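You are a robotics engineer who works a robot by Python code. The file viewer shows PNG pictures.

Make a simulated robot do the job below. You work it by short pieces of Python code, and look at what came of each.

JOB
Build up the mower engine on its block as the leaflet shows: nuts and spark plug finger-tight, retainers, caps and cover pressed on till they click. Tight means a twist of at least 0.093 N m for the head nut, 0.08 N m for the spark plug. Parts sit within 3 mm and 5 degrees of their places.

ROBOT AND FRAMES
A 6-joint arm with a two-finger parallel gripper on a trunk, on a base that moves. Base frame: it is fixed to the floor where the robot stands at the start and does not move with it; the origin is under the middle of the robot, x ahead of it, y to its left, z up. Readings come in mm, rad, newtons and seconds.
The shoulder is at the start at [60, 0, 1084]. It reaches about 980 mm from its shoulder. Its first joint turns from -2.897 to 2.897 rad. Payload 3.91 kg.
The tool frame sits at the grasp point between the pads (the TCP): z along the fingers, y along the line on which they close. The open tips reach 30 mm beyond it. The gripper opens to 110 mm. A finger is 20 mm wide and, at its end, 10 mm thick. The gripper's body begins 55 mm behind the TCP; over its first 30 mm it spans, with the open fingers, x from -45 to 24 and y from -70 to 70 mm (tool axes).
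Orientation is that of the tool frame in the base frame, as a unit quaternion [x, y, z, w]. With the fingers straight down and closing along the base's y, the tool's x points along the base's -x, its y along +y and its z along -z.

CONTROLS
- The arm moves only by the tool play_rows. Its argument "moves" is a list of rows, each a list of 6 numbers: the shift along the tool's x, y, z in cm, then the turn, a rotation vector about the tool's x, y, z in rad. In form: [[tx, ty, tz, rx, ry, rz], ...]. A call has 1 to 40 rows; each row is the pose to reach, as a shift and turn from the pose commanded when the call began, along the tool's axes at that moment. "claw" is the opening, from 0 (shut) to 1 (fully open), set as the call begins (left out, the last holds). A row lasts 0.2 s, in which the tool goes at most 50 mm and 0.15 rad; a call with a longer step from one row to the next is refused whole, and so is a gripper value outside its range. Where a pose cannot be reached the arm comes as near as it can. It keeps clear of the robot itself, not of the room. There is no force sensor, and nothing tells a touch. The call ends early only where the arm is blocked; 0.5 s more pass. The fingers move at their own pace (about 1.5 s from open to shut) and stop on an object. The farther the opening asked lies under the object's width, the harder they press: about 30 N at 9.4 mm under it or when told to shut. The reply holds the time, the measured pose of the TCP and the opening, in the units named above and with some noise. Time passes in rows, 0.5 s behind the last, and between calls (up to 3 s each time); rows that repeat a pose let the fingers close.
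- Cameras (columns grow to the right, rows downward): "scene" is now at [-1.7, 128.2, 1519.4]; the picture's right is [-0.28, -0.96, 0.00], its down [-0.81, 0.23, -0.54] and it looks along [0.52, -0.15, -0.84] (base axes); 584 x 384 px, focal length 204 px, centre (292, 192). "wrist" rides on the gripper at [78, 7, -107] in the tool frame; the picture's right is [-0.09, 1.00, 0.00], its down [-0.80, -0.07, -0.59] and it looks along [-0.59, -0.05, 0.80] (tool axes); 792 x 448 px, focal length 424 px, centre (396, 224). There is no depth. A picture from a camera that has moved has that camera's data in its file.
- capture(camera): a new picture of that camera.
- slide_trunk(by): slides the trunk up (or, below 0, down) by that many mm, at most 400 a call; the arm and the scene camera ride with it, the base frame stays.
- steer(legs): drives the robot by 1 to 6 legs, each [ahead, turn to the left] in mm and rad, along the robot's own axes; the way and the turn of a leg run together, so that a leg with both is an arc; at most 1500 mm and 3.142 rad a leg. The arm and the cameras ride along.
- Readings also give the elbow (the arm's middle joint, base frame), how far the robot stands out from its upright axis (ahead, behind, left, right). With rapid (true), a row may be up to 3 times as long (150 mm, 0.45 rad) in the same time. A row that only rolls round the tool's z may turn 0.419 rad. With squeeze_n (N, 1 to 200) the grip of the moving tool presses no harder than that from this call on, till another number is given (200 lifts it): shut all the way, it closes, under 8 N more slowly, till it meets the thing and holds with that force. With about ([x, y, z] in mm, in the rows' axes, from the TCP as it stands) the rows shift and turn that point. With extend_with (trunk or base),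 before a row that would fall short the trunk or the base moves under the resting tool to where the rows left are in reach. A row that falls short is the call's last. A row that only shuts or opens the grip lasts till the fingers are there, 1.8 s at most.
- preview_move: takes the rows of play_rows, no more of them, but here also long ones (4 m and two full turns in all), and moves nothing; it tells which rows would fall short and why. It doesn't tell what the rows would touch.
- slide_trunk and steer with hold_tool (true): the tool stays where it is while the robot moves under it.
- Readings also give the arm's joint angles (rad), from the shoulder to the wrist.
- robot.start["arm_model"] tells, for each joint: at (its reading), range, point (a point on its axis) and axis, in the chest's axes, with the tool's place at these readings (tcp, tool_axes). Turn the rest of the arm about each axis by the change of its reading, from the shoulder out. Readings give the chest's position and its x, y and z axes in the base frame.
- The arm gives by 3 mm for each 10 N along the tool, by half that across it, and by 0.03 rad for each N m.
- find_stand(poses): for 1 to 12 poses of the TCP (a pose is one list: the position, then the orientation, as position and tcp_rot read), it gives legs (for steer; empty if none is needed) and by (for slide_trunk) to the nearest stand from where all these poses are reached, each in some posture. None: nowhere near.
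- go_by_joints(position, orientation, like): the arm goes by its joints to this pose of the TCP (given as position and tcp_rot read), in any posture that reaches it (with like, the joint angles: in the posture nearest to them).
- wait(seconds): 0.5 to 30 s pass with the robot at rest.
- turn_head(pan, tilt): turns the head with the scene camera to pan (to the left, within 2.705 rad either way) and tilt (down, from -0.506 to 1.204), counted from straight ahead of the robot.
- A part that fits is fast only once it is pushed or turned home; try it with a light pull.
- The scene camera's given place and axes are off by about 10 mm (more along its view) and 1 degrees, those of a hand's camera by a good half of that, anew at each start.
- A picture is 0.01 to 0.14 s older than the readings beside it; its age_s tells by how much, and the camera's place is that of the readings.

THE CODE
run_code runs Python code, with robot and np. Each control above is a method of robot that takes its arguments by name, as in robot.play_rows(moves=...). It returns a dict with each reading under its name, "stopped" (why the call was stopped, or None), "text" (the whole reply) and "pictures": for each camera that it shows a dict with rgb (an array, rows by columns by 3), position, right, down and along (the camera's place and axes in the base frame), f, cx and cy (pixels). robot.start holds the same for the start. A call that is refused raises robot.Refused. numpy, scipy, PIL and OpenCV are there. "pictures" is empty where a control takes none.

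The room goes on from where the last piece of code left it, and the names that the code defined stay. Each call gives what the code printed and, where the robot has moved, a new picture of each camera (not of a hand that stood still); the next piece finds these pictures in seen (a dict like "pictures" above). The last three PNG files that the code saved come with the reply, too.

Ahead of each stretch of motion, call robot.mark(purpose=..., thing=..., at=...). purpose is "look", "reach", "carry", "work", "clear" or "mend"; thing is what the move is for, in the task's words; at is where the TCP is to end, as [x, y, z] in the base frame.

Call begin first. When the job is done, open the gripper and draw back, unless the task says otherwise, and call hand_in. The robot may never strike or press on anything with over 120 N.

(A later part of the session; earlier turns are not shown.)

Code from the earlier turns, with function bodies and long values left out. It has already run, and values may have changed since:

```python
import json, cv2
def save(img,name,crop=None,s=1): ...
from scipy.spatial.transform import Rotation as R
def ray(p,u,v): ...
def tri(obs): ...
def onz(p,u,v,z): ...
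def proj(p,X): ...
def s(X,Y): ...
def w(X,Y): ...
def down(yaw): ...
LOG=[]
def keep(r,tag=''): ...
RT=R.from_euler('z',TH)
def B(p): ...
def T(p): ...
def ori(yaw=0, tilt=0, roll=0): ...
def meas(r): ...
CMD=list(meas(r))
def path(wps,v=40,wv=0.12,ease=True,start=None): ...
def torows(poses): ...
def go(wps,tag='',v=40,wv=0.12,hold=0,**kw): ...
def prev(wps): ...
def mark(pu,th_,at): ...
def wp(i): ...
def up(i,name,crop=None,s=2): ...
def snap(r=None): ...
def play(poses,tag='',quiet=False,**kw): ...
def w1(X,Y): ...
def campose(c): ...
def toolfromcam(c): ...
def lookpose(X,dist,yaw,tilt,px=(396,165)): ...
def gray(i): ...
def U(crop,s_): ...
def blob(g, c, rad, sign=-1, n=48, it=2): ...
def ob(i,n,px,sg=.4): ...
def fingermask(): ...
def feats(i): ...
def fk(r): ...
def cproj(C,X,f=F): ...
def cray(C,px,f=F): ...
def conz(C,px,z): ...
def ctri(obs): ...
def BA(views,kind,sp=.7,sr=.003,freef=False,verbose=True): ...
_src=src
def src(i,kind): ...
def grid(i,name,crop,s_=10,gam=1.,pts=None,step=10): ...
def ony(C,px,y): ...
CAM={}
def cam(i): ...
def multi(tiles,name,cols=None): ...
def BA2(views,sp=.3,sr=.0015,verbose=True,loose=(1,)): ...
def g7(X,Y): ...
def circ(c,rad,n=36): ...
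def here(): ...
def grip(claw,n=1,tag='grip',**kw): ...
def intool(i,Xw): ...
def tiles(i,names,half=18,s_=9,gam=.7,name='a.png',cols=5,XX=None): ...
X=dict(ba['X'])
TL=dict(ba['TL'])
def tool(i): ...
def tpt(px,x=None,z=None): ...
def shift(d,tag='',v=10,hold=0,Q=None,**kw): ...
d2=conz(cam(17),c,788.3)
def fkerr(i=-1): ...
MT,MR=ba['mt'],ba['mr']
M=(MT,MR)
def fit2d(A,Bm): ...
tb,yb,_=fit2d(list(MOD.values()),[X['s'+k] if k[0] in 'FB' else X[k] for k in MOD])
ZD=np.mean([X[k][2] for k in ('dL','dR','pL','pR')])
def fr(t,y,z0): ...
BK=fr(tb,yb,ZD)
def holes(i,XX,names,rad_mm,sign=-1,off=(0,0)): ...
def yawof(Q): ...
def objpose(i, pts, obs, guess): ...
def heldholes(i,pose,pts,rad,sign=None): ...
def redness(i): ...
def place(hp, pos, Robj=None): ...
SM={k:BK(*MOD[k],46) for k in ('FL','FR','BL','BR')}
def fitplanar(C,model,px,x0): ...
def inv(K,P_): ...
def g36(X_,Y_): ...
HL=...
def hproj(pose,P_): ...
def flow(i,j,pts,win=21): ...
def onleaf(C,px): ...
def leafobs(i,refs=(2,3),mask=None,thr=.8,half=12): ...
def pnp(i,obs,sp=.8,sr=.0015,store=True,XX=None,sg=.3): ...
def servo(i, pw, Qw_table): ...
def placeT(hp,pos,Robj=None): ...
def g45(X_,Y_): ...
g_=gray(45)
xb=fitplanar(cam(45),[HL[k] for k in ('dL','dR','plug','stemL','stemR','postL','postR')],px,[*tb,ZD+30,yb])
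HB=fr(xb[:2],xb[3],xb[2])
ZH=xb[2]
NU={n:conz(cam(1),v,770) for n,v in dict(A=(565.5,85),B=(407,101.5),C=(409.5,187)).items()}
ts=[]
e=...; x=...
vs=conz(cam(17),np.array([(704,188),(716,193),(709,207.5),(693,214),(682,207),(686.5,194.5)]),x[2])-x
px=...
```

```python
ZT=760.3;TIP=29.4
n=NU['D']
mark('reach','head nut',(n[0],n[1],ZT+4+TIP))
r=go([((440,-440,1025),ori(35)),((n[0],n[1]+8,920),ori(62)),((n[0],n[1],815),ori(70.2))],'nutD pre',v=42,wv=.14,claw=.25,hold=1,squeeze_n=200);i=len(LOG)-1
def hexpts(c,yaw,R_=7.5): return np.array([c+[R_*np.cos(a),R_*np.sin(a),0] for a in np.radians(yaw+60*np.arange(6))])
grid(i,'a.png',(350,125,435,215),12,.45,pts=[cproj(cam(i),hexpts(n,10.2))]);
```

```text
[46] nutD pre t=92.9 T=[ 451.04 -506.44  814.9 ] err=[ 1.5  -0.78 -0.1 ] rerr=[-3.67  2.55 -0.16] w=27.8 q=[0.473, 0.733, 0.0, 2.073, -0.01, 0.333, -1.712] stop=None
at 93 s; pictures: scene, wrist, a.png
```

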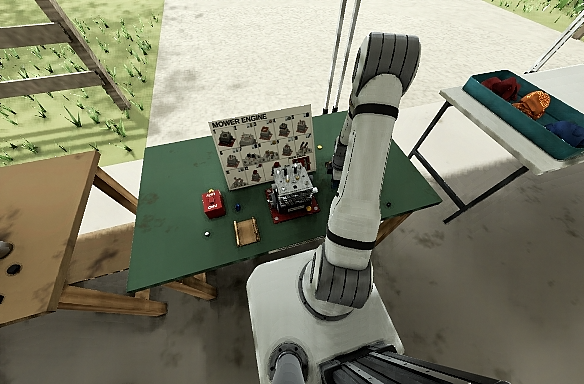

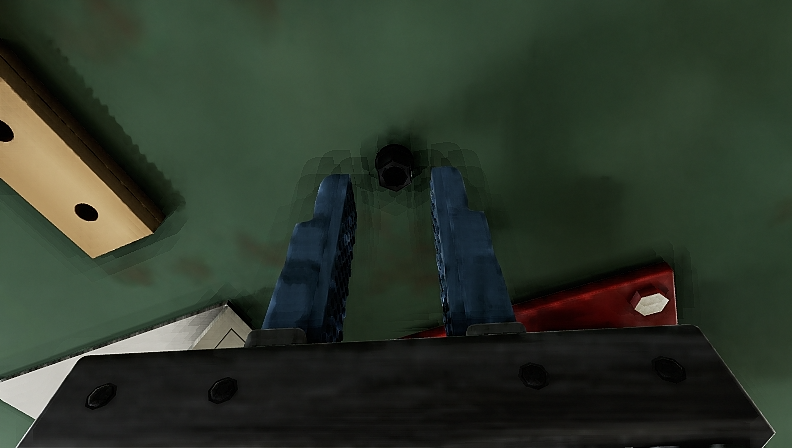

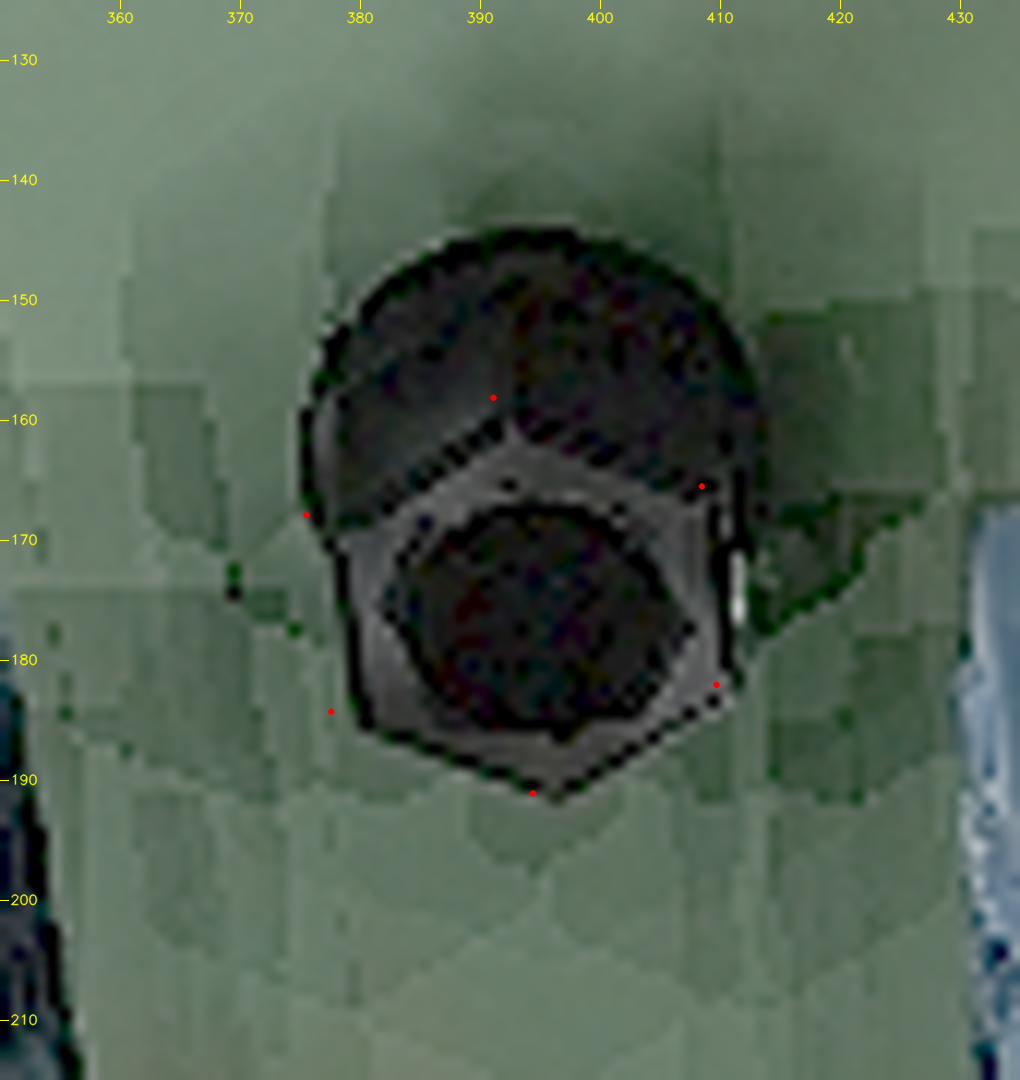

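```python
pnp(46,[('bBR',(652.5,303),.7),('rk2',(93,258.5),.7),('rk1',(154,233.5),.7)])
pnp(17,[('ret1',blob(gray(17),(210.5,295.5),5)[0],.5),(d2,(391.6,172),.5),('rk3',(415,121.3),.5),('rk2',(403,262),.7)])
pnp(21,[(a,b,.8) for a,b in leafobs(21)]+[(X['pR'],blob(gray(21),cproj(cam(21),X['pR']),7.5)[0],.3)])
x,e=ctri([(cam(17),np.array((698.7,201))),(cam(21),np.array((43.9,127))),(cam(43),np.array((108.4,92))),(cam(45),np.array((177.7,87.2))),(cam(46),np.array((394.6,176.3)))]);print(x,e)
for z in (760,761,762,763): print(z,conz(cam(46),[(394.6,144),(375.3,162),(413.8,160)],z)-conz(cam(46),(394.6,176.3),x[2]))
```

```text
pnp[46] p=[ 450.39 -505.19  814.67] d=[ 0.85  0.48 -0.33  1.61  0.64 -1.58] n=3 med=1.00 res=[-262.7   69.8    0.7    0.     0.3   -1.3]
pnp[17] p=[ 572.23 -583.88  835.13] d=[-0.84 -0.98  1.13 -0.18  0.7  -2.71] n=4 med=1.33 res=[-0.7 -2.1 -1.8  1.3  1.4 -0.6  1.3  1.3]
pnp[21] p=[ 431.75 -258.45  945.75] d=[-0.35  0.05  0.75 -0.26 -0.84 -0.17] n=33 med=0.15 res=[ 0.   0.1  0.1  0.2 -1.2  0.1  0.2  0.2 -0.1 -0.2  0.2  0.3 -0.1 -0.2 -0.2 -0. ]
[ 449.22 -505.33  772.47] [[0.5, 0.3], [0.2, 0.4], [-0.4, -0.1], [0.6, 0.3], [0.6, -1.2]]
760 [[ -3.27  -7.26 -12.47]
 [  7.54  -3.17 -12.47]
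 [ -7.52   2.68 -12.47]]
761 [[ -3.48  -7.69 -11.47]
 [  7.26  -3.63 -11.47]
 [ -7.7    2.19 -11.47]]
762 [[ -3.68  -8.12 -10.47]
 [  6.99  -4.08 -10.47]
 [ -7.88   1.7  -10.47]]
763 [[-3.88 -8.55 -9.47]
 [ 6.72 -4.54 -9.47]
 [-8.06  1.21 -9.47]]
at 93 s; pictures: none, as the robot has not moved
```

```python
def rel(i,px,ztop):
    # table position of an image point at height ztop, in command coordinates
    p,Q=src(i,'mix');return conz((p+Q.apply(MT),Q*MR),px,ztop)
n=rel(46,(394.6,176.3),772.4);print(n)
pc,Qc=here()
r=go([((n[0],n[1],805),Qc),((n[0],n[1],ZT+4+TIP),Qc)],'nutD down',v=12)
r=grip(0);ig=len(LOG)-1
st=BK(-38,-44,46);print(st)
mark('carry','head nut',(st[0],st[1],ZH+4+TIP))
pre=np.array([st[0],st[1],st[2]+5+4+TIP])
wps=[((n[0],n[1],830),Qc),((n[0]-20,n[1]+20,960),ori(110)),((400,-400,1020),ori(150)),(pre+[0,-4,25],ori(163)),(pre,ori(163))]
prev(wps)
r=go(wps,'nutD over',v=40,wv=.14,hold=1);i=len(LOG)-1
HM={k:HB(*v) for k,v in HL.items()}
multi([grid(ig,None,(340,140,450,250),7,.45),grid(i,None,(340,140,450,250),7,.45,pts=[cproj(cam(i),circ(st,2.8))])],'a.png')
```

```text
[ 448.94 -505.26  772.4 ]
[47] nutD down t=93.7 T=[ 450.64 -507.27  792.8 ] err=[ 1.7  -2.01 -0.9 ] rerr=[-3.67  2.55 -0.16] w=27.8 q=[0.473, 0.782, 0.0, 2.065, -0.012, 0.295, -1.709] stop=None
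[48] grip t=94.4 T=[ 450.74 -507.3   792.8 ] err=[ 1.8  -2.03 -0.9 ] rerr=[-3.67  2.55 -0.16] w=12.3 q=[0.473, 0.782, 0.0, 2.065, -0.012, 0.295, -1.709] stop=None
[ 392.99 -345.9   941.35]
every row is in reach
[49] nutD over t=97.8 T=[ 393.49 -346.7   980.2 ] err=[ 0.51 -0.8   0.45] rerr=[ 2.45  1.41 -2.23] w=12.3 q=[0.14, 0.178, 0.0, 2.372, 0.003, 0.592, -3.009] stop=None
at 98 s; pictures: scene, wrist, a.png
```

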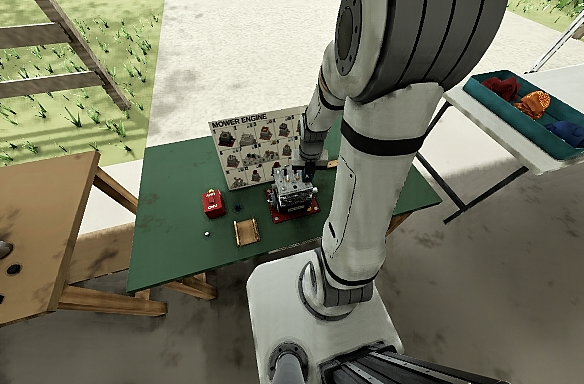

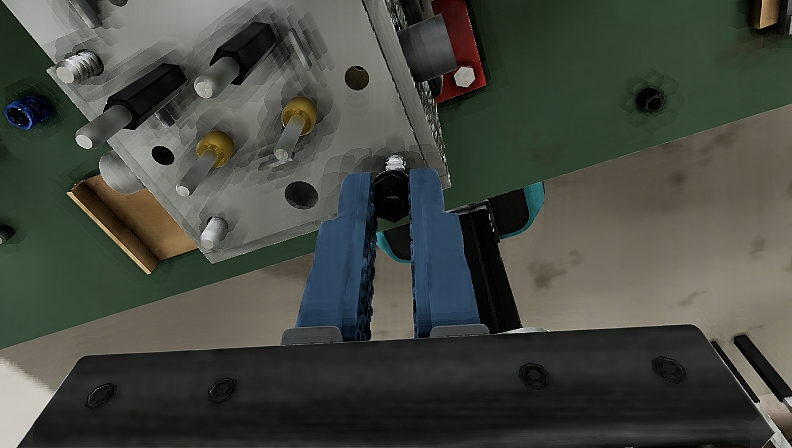

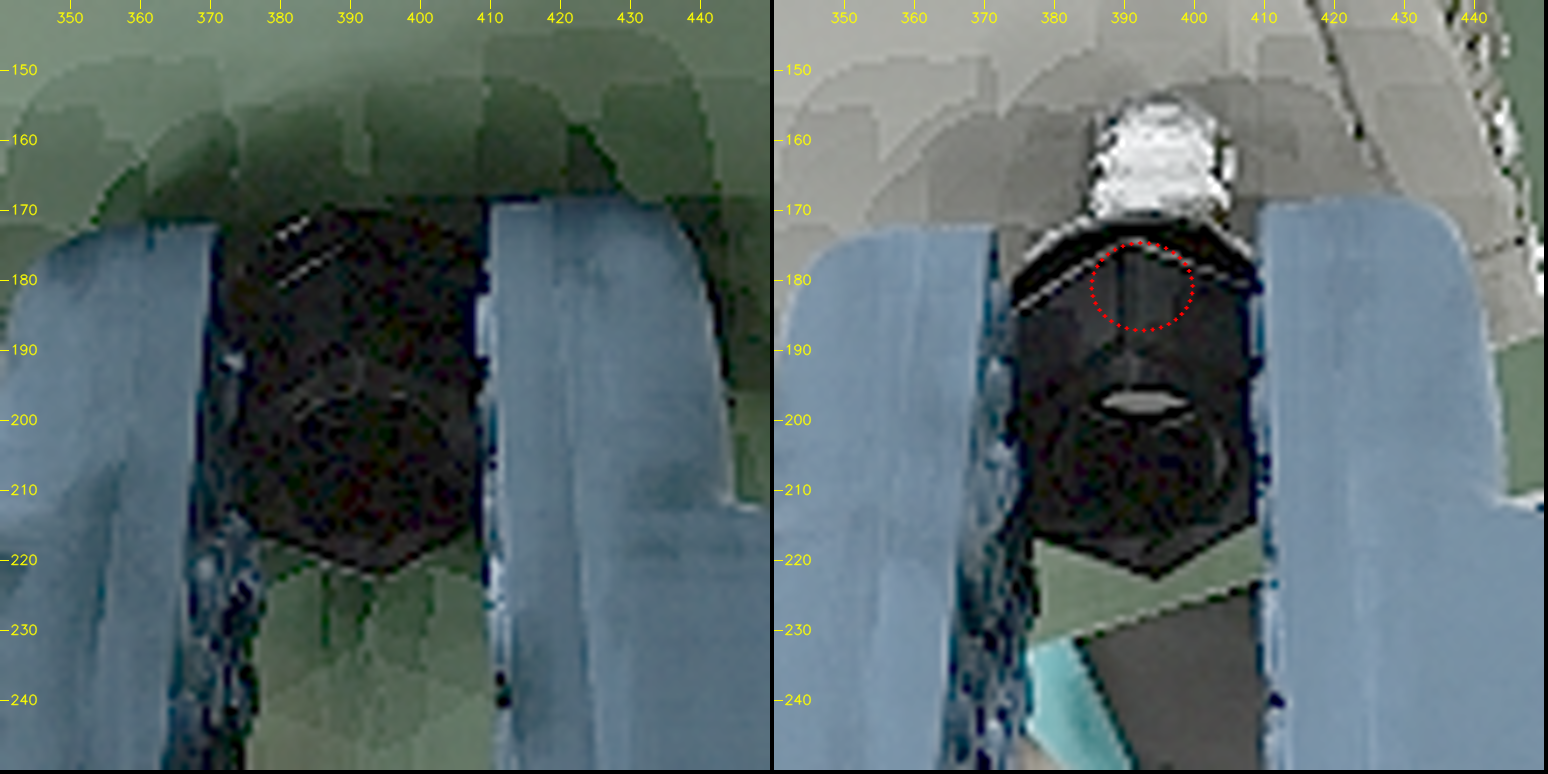

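```python
print(tpt((392.3,206.2),z=21.0),tpt((394.5,222.5),z=21.0),tpt((391,190),z=21.0))
RAD=dict(dL=4.6,dR=4.6,plug=7.35,pL=3.7,pR=3.7)
def headobs(i,names):
    out=[]
    for n in names:
        c=cproj(cam(i),HM[n])
        if 15<c[0]<777 and 15<c[1]<320: out+=[(a,b,.25) for a,b in holes(i,HM,[n],RAD[n])]
    return out
p,Q=pnp(49,headobs(49,['dR','dL','plug']))
tiles(49,['stemL','stemR','postL','postR','FL','BL'],XX=dict(HM,**SM),cols=6,s_=8)
print(p+Q.apply([0,0,33])-st)
```

```text
[-0.05  0.1  21.  ] [-7.25  0.26 21.  ] [ 6.69  0.24 21.  ]
pnp[49] p=[ 393.8  -344.98  980.79] d=[0.81 0.93 1.05 0.36 0.   0.18] n=3 med=0.03 res=[-0.  -0.1 -0.  -0.   0.   0.2]
[0.8  1.   6.45]
at 98 s; pictures: a.png
```

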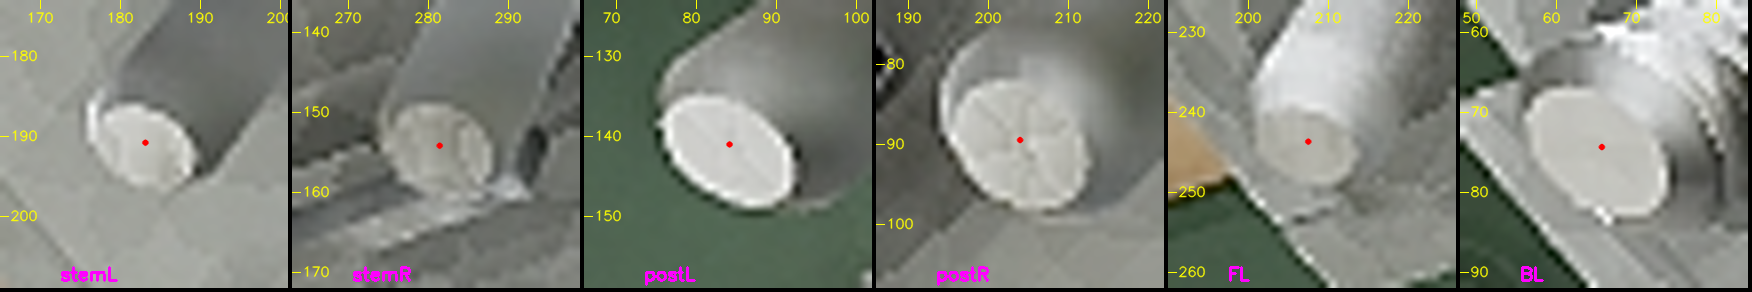

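```python
def look_head(i=None,names=('dR','dL','plug'),sp=1.5):
    i=len(LOG)-1 if i is None else i
    o=headobs(i,names);p,Q=pnp(i,o,sp=sp);return p,Q
pc,Qc=here()
r=go([(pc+[-.7,-.8,-4],Qc),(pc+[-.7,-.8,-12],Qc)],'nut on',v=4);print(fkerr())
p,Q=look_head();print('nut bottom above seat',p[2]-33-ZH)
if fkerr()[0][2]<1.5:
    pc,Qc=here();r=go([(pc+[0,0,-4],Qc)],'nut on',v=4);print(fkerr())
    p,Q=look_head();print('nut bottom above seat',p[2]-33-ZH)
grid(len(LOG)-1,'a.png',(340,140,450,250),7,.45);
```

```text
[50] nut on t=99.1 T=[ 393.67 -348.18  969.  ] err=[ 1.38 -1.48  1.25] rerr=[ 3.87 -1.04 -2.23] w=12.3 q=[0.145, 0.206, 0.0, 2.381, 0.007, 0.555, -3.018] stop=None
(array([-0.69,  1.48,  1.77]), array([ 3.47, -0.29, -1.06]))
pnp[50] p=[ 393.35 -346.47  969.14] d=[ 1.06  0.23  1.39 -0.3   0.23 -0.56] n=3 med=0.08 res=[-0.1  0.  -0.  -0.2  0.1  0.2]
nut bottom above seat 9.13954942816838
at 99 s; pictures: scene, wrist, a.png
```

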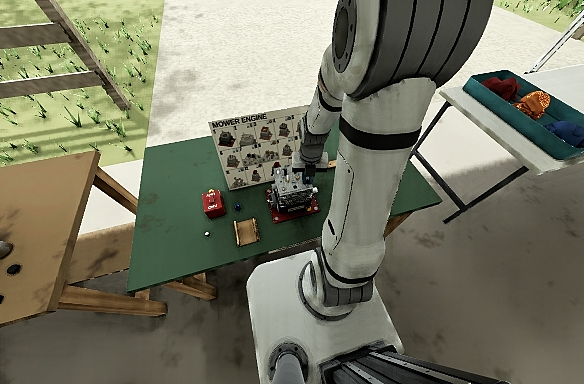

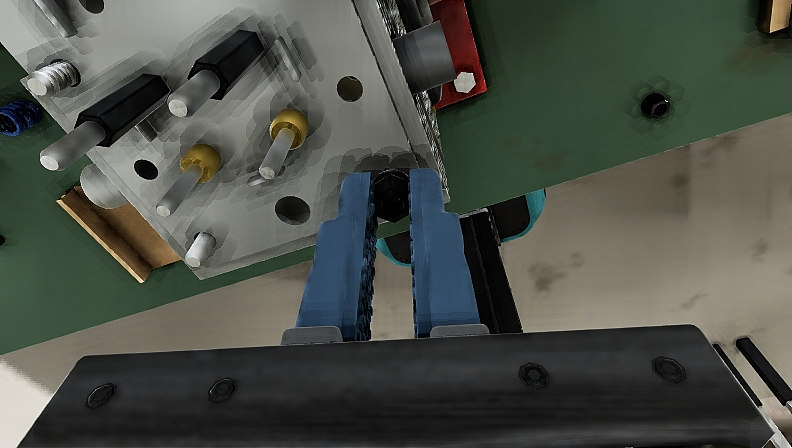

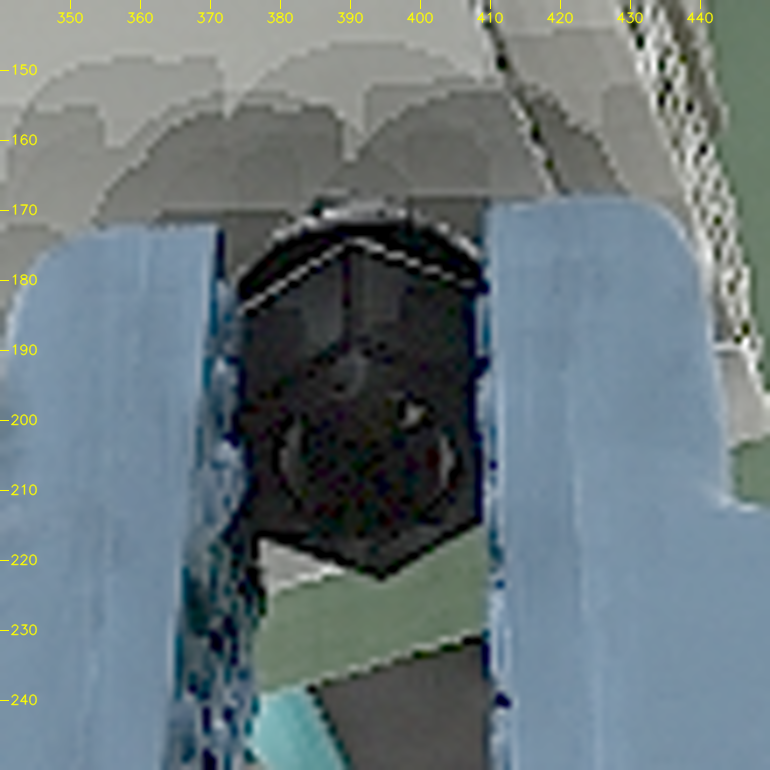

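```python
pc,Qc=here();r=go([(pc+[-.2,.4,-5],Qc)],'nut on',v=4);print(fkerr())
p,Q=look_head();print('nut bottom above seat',p[2]-33-ZH)
grid(len(LOG)-1,'a.png',(340,140,450,250),7,.45);
```

```text
[51] nut on t=99.7 T=[ 392.96 -346.79  964.5 ] err=[ 0.87 -0.48  1.75] rerr=[ 3.87 -1.04 -2.23] w=12.3 q=[0.143, 0.216, 0.0, 2.382, 0.005, 0.543, -3.016] stop=None
(array([1.06, 0.32, 2.59]), array([ 2.09, -1.31,  0.61]))
pnp[51] p=[ 393.25 -345.65  965.  ] d=[ 1.16  0.65  2.25 -1.09  0.69 -3.38] n=3 med=0.08 res=[-0.1  0.1 -0.  -3.1  0.1  0.8]
nut bottom above seat 4.995657293629506
at 100 s; pictures: scene, wrist, a.png
```

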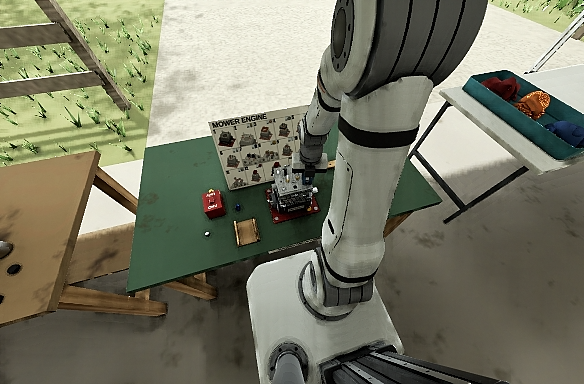

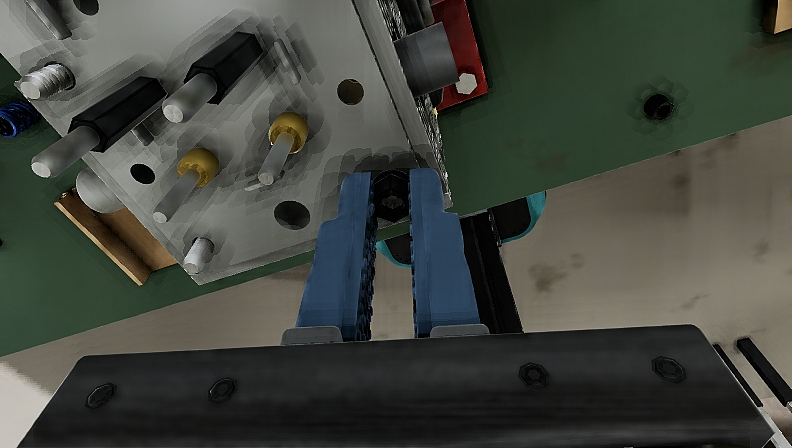

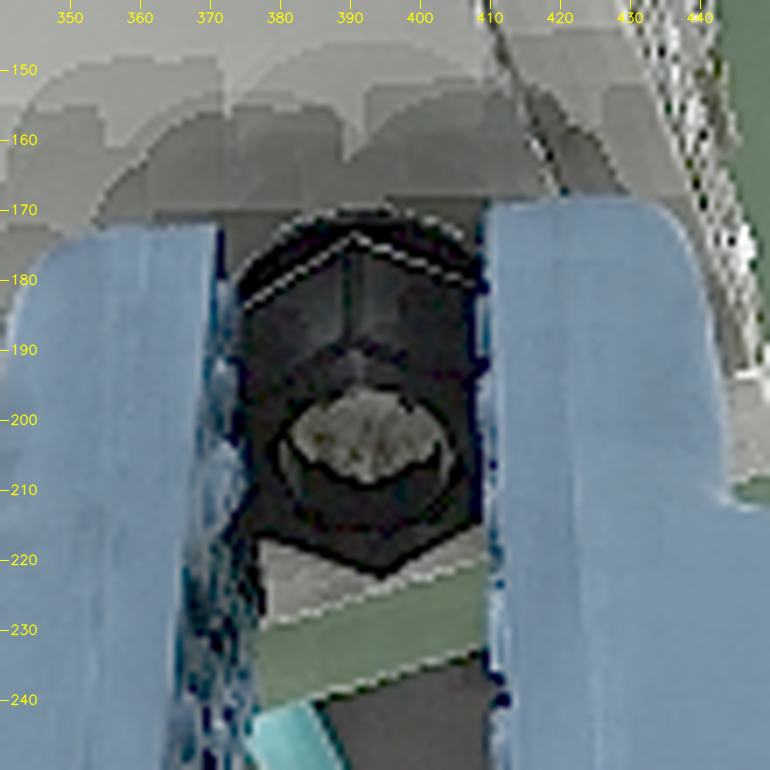

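```python
def turn(deg,dz=0,step=.14,tag='turn',dxy=(0,0),hold=1,**kw):
    pc,Qc=here();n=max(1,int(np.ceil(abs(np.radians(deg))/step)))
    ps=[(B(pc+np.array([dxy[0],dxy[1],dz])*k/n),Qc*R.from_rotvec([0,0,np.radians(deg)*k/n])) for k in range(1,n+1)]
    return play(ps+[ps[-1]]*hold,tag,**kw)
def cyaw(): return yawof(RT.inv()*CMD[1])
mark('work','head nut',(st[0],st[1],ZH+33))
r=turn(163,-2,step=.145,squeeze_n=20);print(cyaw(),fkerr())
i=len(LOG)-1
p,Q=pnp(i,headobs(i,['plug','dL'])+[(a,b,.8) for a,b in leafobs(i)],sp=2);print('nut bottom above seat',p[2]-33-ZH,yawof(Q))
grid(len(LOG)-1,'a.png',(340,140,450,250),7,.45);
```

```text
[52] turn t=104.1 T=[ 393.74 -346.97  963.5 ] err=[ 1.65 -0.66  2.75] rerr=[ 3.52 -4.43 -2.49] w=12.4 q=[0.145, 0.216, 0.0, 2.388, 0.009, 0.534, -0.175] stop=None
0.0 (array([-0.41,  0.3 ,  3.11]), array([ 3.49, -4.77, -0.96]))
pnp[52] p=[ 396.26 -344.71  957.67] d=[ 4.17  1.59 -3.08 11.06 -4.42  5.69] n=9 med=0.48 res=[ 0.3  0.3 -0.9 -0.6  0.5 -0.   0.5  0.1  1.   0.6 -0.4 -0.1 -0.3 -0.3  1.3  1. ]
nut bottom above seat -2.332190702158755 0.26597396087014086
at 104 s; pictures: scene, wrist, a.png
```

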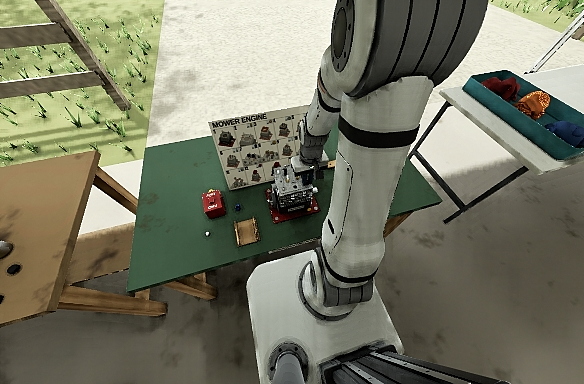

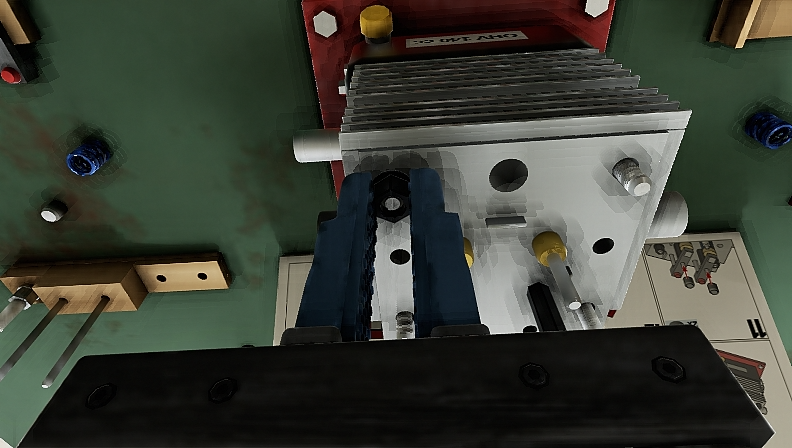

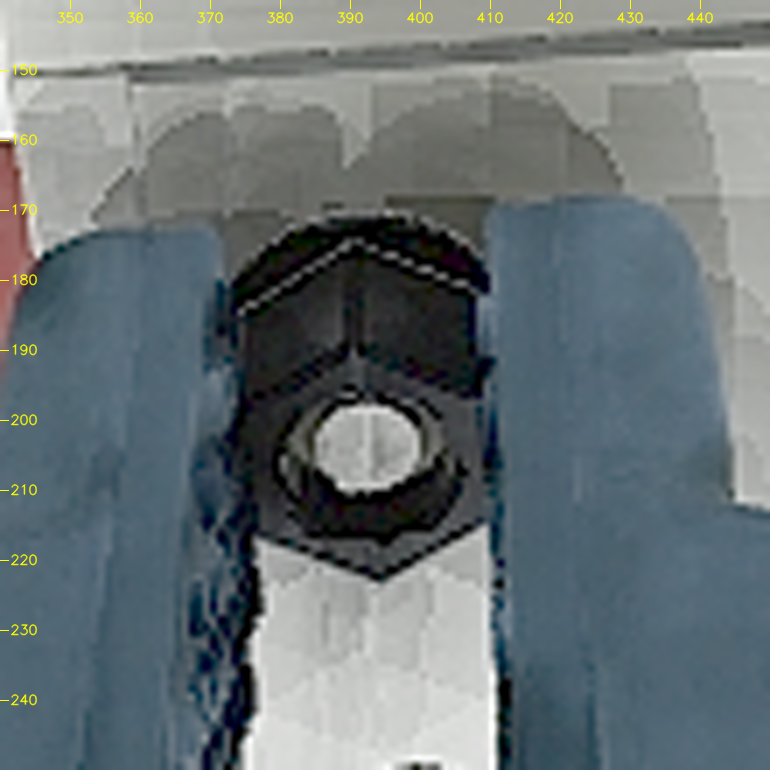

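```python
def guess(i):
    p,Q=_src(i,'fk');p=p-np.array([1.3,-1.6,-.5]);pc=_src(i,'cmd')[0];p[:2]=(p[:2]+pc[:2])/2
    TL[i]=(p,Q);CAM[i]=(p+Q.apply(MT),Q*MR)
def look_head(i=None,names=('dR','dL','plug'),sp=2.5):
    i=len(LOG)-1 if i is None else i
    guess(i);pnp(i,headobs(i,names),sp=sp)
    return pnp(i,headobs(i,names),sp=sp)
for k in (50,51,52):
    p,Q=look_head(k,names=('dR','dL','plug') if k!=51 else ('dR','plug'));print(k,'nut bottom above seat',p[2]-33-ZH,p[:2]-st[:2],yawof(Q))
```

```text
pnp[50] p=[ 393.36 -346.48  969.18] d=[ 1.08  0.22  1.43 -0.4   0.3  -0.53] n=3 med=0.07 res=[-0.1  0.   0.  -0.2  0.1  0.2]
pnp[50] p=[ 393.36 -346.48  969.16] d=[ 1.07  0.22  1.42 -0.39  0.29 -0.49] n=3 med=0.07 res=[-0.1  0.   0.  -0.2  0.1  0.2]
50 nut bottom above seat 9.161656050644183 [ 0.37 -0.58] 162.911215892149
pnp[51] p=[ 393.39 -345.94  965.65] d=[ 1.31  0.37  2.9   0.08  0.01 -0.18] n=2 med=0.03 res=[ 0. -0. -0.  0.]
pnp[51] p=[ 393.39 -345.94  965.67] d=[ 1.31  0.36  2.92  0.08  0.01 -0.21] n=2 med=0.03 res=[ 0.  -0.  -0.1  0. ]
51 nut bottom above seat 5.665568377934733 [ 0.41 -0.04] 163.02287627143113
pnp[52] p=[ 392.43 -345.85  964.67] d=[ 0.34  0.46  3.92 -0.32 -0.01  2.15] n=3 med=0.16 res=[ 0.1  0.1  0.2 -0.2 -0.2  0.1]
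pnp[52] p=[ 392.43 -345.84  964.67] d=[ 0.34  0.46  3.92 -0.32 -0.01  2.14] n=3 med=0.16 res=[ 0.1  0.1  0.2 -0.2 -0.2  0.1]
52 nut bottom above seat 4.664399390191534 [-0.56  0.06] 0.06754425900623709
at 104 s; pictures: none, as the robot has not moved
```

```python
r=turn(178,0,step=.32);print(cyaw(),fkerr())
i=len(LOG)-1
p,Q=look_head(i,names=('dR','plug','dL'));print('nut bottom above seat',p[2]-33-ZH,p[:2]-st[:2],yawof(Q))
grid(i,'a.png',(340,140,450,250),7,.45);
```

```text
[53] turn t=106.4 T=[ 393.02 -347.41  962.9 ] err=[ 0.93 -1.11  2.15] rerr=[ 3.6  -4.37  3.04] w=12.4 q=[0.145, 0.216, 0.0, 2.388, 0.009, 0.531, 2.929] stop=None
-178.0 (array([0.64, 0.12, 2.87]), array([ 3.04, -7.38,  1.72]))
pnp[53] p=[ 393.1  -345.74  963.81] d=[1.01 0.56 3.07 0.41 0.23 2.1 ] n=3 med=0.14 res=[-0.1 -0.2  0.1  0.2  0.   0. ]
pnp[53] p=[ 393.1  -345.74  963.81] d=[1.01 0.56 3.07 0.4  0.22 2.05] n=3 med=0.14 res=[-0.1 -0.2  0.1  0.2  0.   0. ]
nut bottom above seat 3.811176605850619 [0.11 0.16] -177.78481161067373
at 106 s; pictures: scene, wrist, a.png
```

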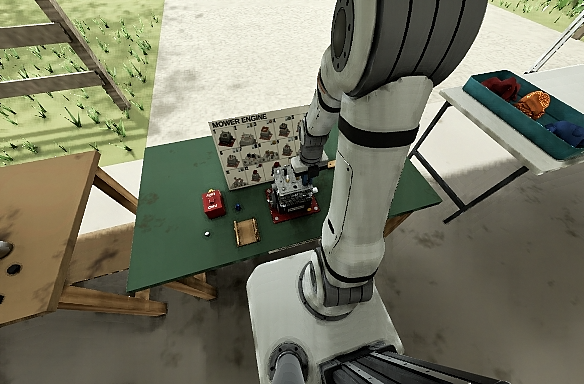

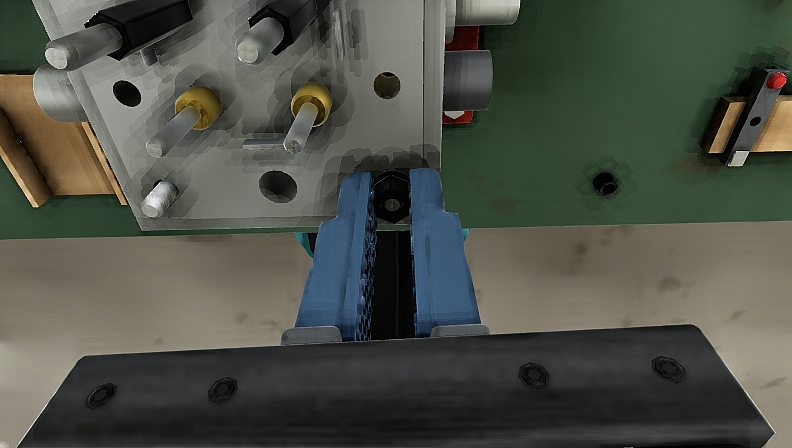

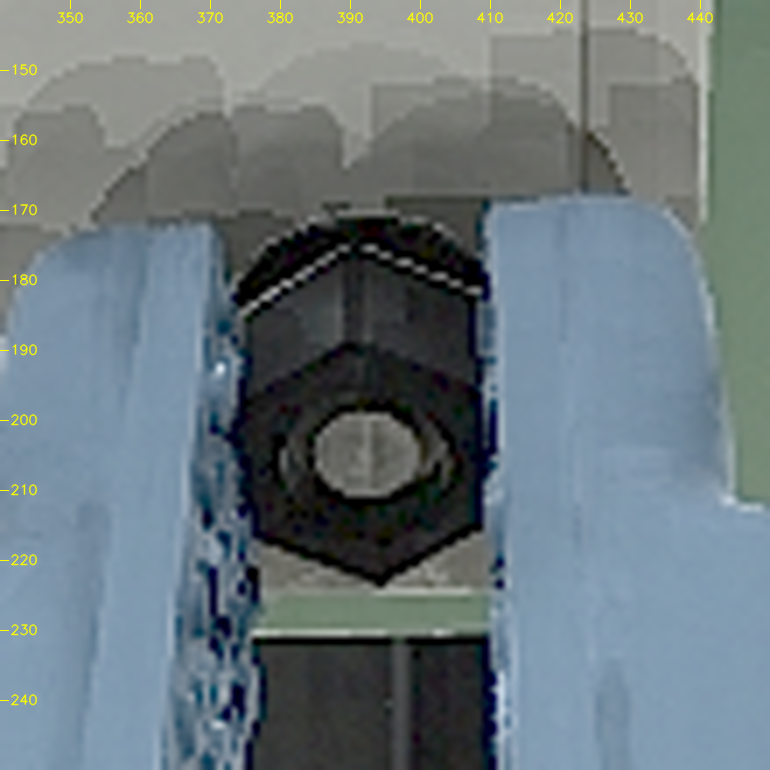

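```python
def stroke(deg,pre=.8,step=.36,tag='turn',**kw):
    pc,Qc=here();n=max(1,int(np.ceil((np.radians(deg)-.12)/step)))
    an=np.r_[.12,.12+(np.radians(deg)-.12)*np.arange(1,n+1)/n]
    ps=[(B(pc-[0,0,pre]),Qc*R.from_rotvec([0,0,a])) for a in an]
    return play(ps+[ps[-1]],tag,**kw)
def regrip(dz,back=300,opening=.185):
    pc,Qc=here()
    r=play([(B(pc+[0,0,dz]),Qc)]*2,'open',claw=opening,quiet=True)
    if r['width']<17: r=grip(opening)
    turn(-back,0,step=.4,tag='back',hold=0)
    return grip(0)
regrip(2.1)
i0=len(LOG)-1
r=stroke(300);print(cyaw(),fkerr())
i=len(LOG)-1
p,Q=look_head(i0,names=('dR','plug','dL'));print(p[2]-ZH,p[:2]-st[:2],yawof(Q))
p,Q=look_head(i,names=('dR','plug','dL'));print(p[2]-ZH,p[:2]-st[:2],yawof(Q))
multi([grid(k,None,(340,140,450,250),7,.45) for k in (i0,i)],'a.png')
```

```text
[55] back t=110.5 T=[ 393.67 -347.26  964.3 ] err=[ 1.59 -0.96  1.45] rerr=[2.32 3.26 1.36] w=20.5 q=[0.143, 0.22, 0.0, 2.384, 0.0, 0.541, -2.297] stop=None
[56] grip t=111.5 T=[ 393.28 -347.17  963.1 ] err=[ 1.2  -0.87  0.25] rerr=[0.   0.   1.36] w=12.4 q=[0.143, 0.218, 0.0, 2.386, 0.005, 0.538, -2.302] stop=None
[57] turn t=115.3 T=[ 393.13 -346.52  962.2 ] err=[ 1.04 -0.21  0.15] rerr=[ 3.98 -0.38 -5.15] w=12.4 q=[0.143, 0.222, 0.0, 2.386, 0.007, 0.534, 2.939] stop=None
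-178.0 (array([0.22, 2.22, 0.78]), array([ 3.27, -0.14, -4.58]))
pnp[56] p=[ 393.33 -346.07  963.79] d=[1.24 0.23 0.94 0.33 0.96 0.92] n=3 med=0.56 res=[ 0.  -0.5 -1.4  0.6  1.9  0. ]
pnp[56] p=[ 393.41 -345.9   963.63] d=[ 1.33  0.4   0.79  0.22  1.19 -1.36] n=3 med=0.33 res=[ 0.2 -0.4 -5.8  1.7  0.3 -0.1]
36.6314905246071 [0.43 0.  ] 122.04588045043093
pnp[57] p=[ 393.58 -345.78  962.76] d=[ 1.49  0.52  0.71 -0.25  0.23 -0.5 ] n=3 med=0.03 res=[-0.  -0.  -0.   0.1  0.  -0.1]
pnp[57] p=[ 393.57 -345.78  962.74] d=[ 1.48  0.52  0.7  -0.23  0.19 -0.55] n=3 med=0.04 res=[-0.   0.  -0.   0.1  0.  -0.1]
35.74109538875541 [0.58 0.12] -178.29382430110917
at 115 s; pictures: scene, wrist, a.png
```

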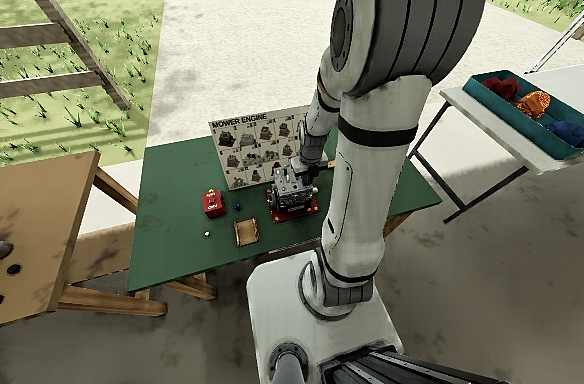

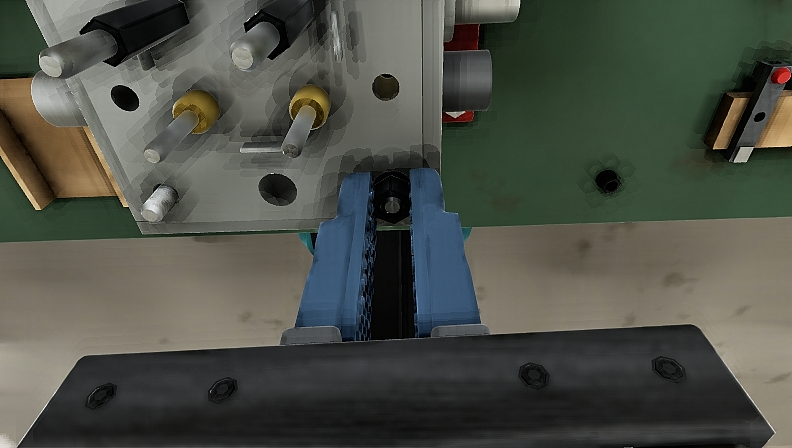

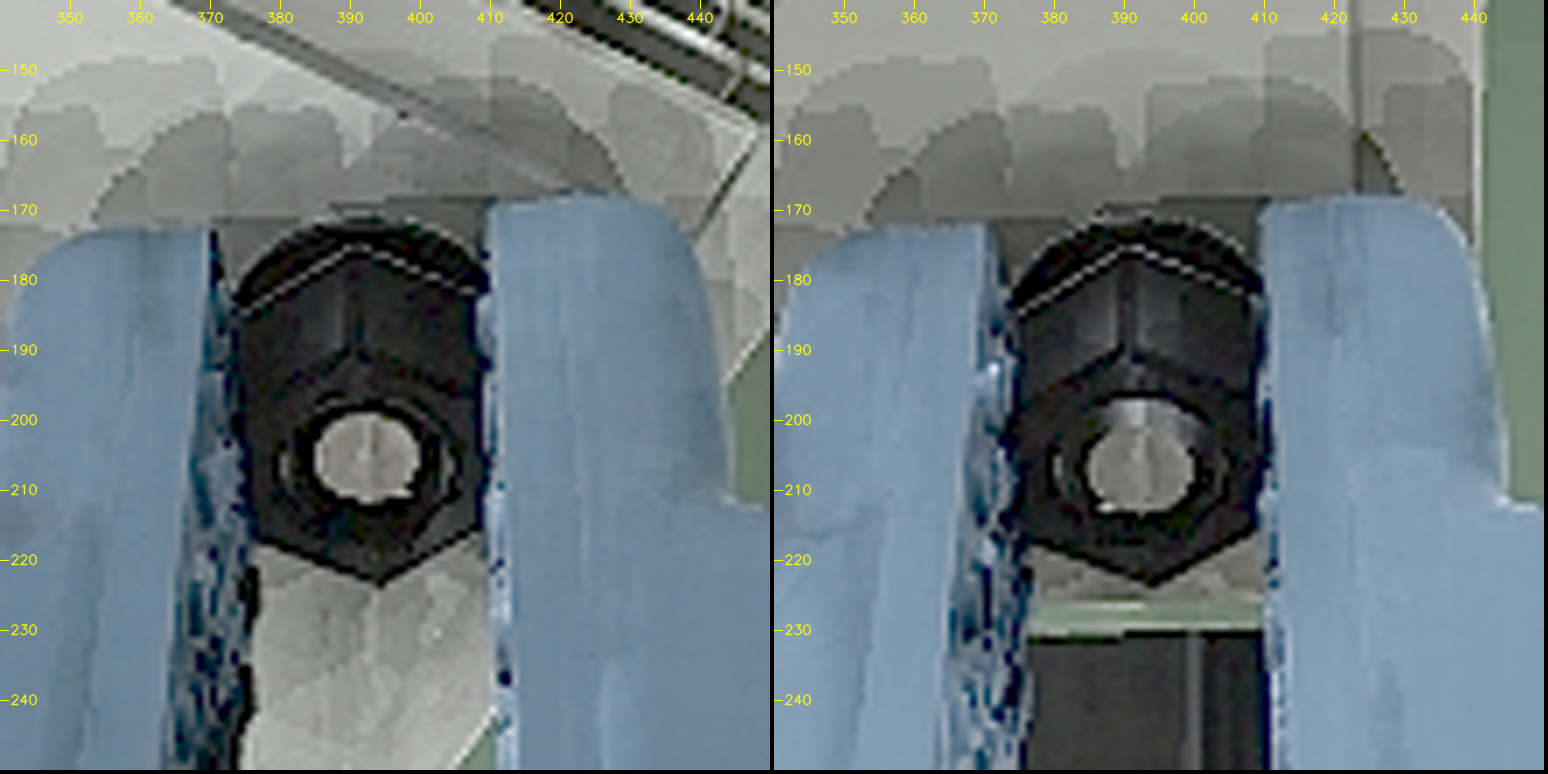

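```python
def report(i,stud,names=('dR','plug','dL')):
    import io,contextlib
    with contextlib.redirect_stdout(io.StringIO()): p,Q=look_head(i,names=names)
    cy=yawof(RT.inv()*LOG[i][1]['cmd'][1]);lag=(yawof(Q)-cy+180)%360-180
    print(f'  [{i}] h={p[2]-ZH:.2f} off={p[:2]-stud[:2]} dz={p[2]-T(LOG[i][1]["cmd"][0])[2]:.2f} lag={np.radians(lag)*1000:.1f} mrad w={LOG[i][1]["width"]}')
    return p[2]-ZH,np.radians(lag)*1000,LOG[i][1]['width']
ii=[]
for k in range(2):
    regrip(-.2);r=stroke(300);i=len(LOG)-1;ii.append(i)
    h,lag,w_=report(i,st)
    if w_>12.8 or lag>7: break
multi([grid(k,None,(340,140,450,250),7,.45) for k in ii],'a.png')
```

```text
[59] back t=119.7 T=[ 393.28 -347.17  961.2 ] err=[ 1.2  -0.87 -0.65] rerr=[ 1.63 -1.16 -3.11] w=20.2 q=[0.143, 0.222, 0.0, 2.388, 0.005, 0.532, -2.299] stop=None
[60] grip t=121.1 T=[ 392.61 -347.42  961.4 ] err=[ 0.52 -1.12 -0.45] rerr=[2.79 0.47 1.36] w=12.5 q=[0.143, 0.223, 0.0, 2.386, 0.005, 0.534, -2.3] stop=None
[61] turn t=124.7 T=[ 394.45 -347.03  959.7 ] err=[ 2.36 -0.72 -1.35] rerr=[ 0.38  3.98 -0.93] w=12.5 q=[0.141, 0.227, 0.0, 2.386, 0.002, 0.532, 2.941] stop=None
  [61] h=34.09 off=[0.2  0.22] dz=0.04 lag=0.8 mrad w=12.5
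[63] back t=129.1 T=[ 393.59 -348.06  959.5 ] err=[ 1.5  -1.76 -1.35] rerr=[-0.93  5.58  1.36] w=20.6 q=[0.143, 0.227, 0.0, 2.386, 0.0, 0.534, -2.297] stop=None
[64] grip t=130.1 T=[ 393.4  -348.01  961.5 ] err=[ 1.31 -1.71  0.65] rerr=[-0.47  2.79  1.36] w=12.3 q=[0.141, 0.227, 0.0, 2.386, 0.0, 0.531, -2.295] stop=None
[65] turn t=133.7 T=[ 394.34 -347.92  958.5 ] err=[ 2.25 -1.62 -1.55] rerr=[ 3.41 -6.36 -0.93] w=12.3 q=[0.143, 0.225, 0.0, 2.391, 0.009, 0.52, 2.932] stop=None
  [65] h=33.05 off=[0.69 0.18] dz=-0.00 lag=1.0 mrad w=12.3
at 134 s; pictures: scene, wrist, a.png
```

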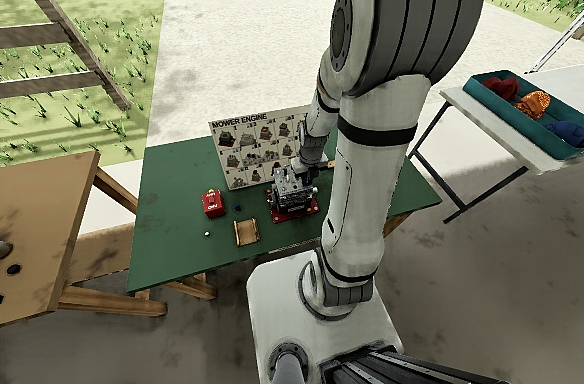

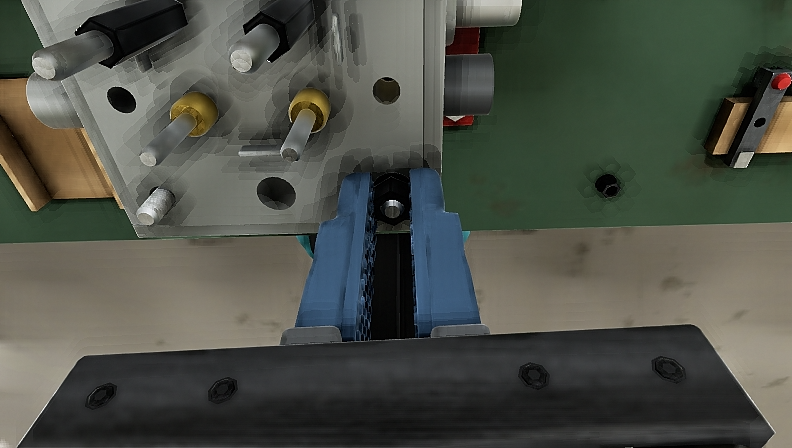

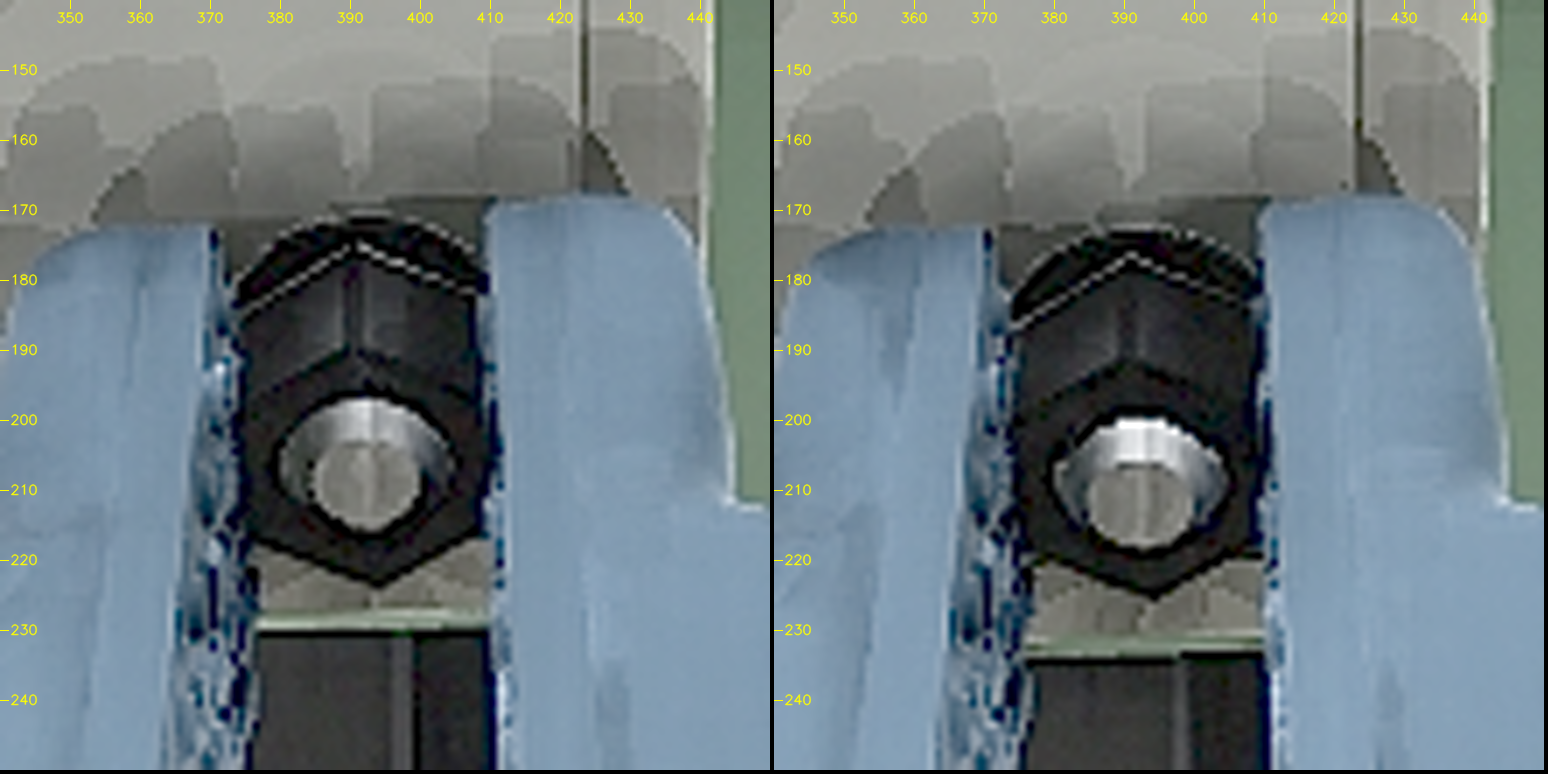

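```python
ts=[]
for k in (56,57,60,61,63,64,65):
    report(k,st,names=('dR','plug','dL') if k in (57,61,65) else ('plug','dR'))
    t=grid(k,None,(368,165,416,232),10,.4,pts=[cproj(cam(k),hexpts(BK(-38,-44,0)+[0,0,ZH-ZD+12],yawof(TL[k][1]))),cproj(cam(k),circ(st,2.8,18))]);cv2.putText(t,str(k),(400,650),0,1,(255,0,255),2);ts.append(t)
multi(ts,'a.png',4)
```

```text
[56] h=38.22 off=[ 0.55 -0.8 ] dz=2.37 lag=-1.6 mrad w=12.4
  [57] h=35.74 off=[0.58 0.12] dz=0.70 lag=-5.1 mrad w=12.4
  [60] h=39.21 off=[ 0.43 -1.94] dz=4.37 lag=-3.4 mrad w=12.5
  [61] h=34.09 off=[0.2  0.22] dz=0.04 lag=0.8 mrad w=12.5
  [63] h=36.89 off=[ 0.14 -2.08] dz=3.05 lag=-2.8 mrad w=20.6
  [64] h=39.42 off=[ 0.85 -3.12] dz=5.58 lag=-3.0 mrad w=12.3
  [65] h=33.05 off=[0.69 0.18] dz=-0.00 lag=1.0 mrad w=12.3
at 134 s; pictures: a.png
```

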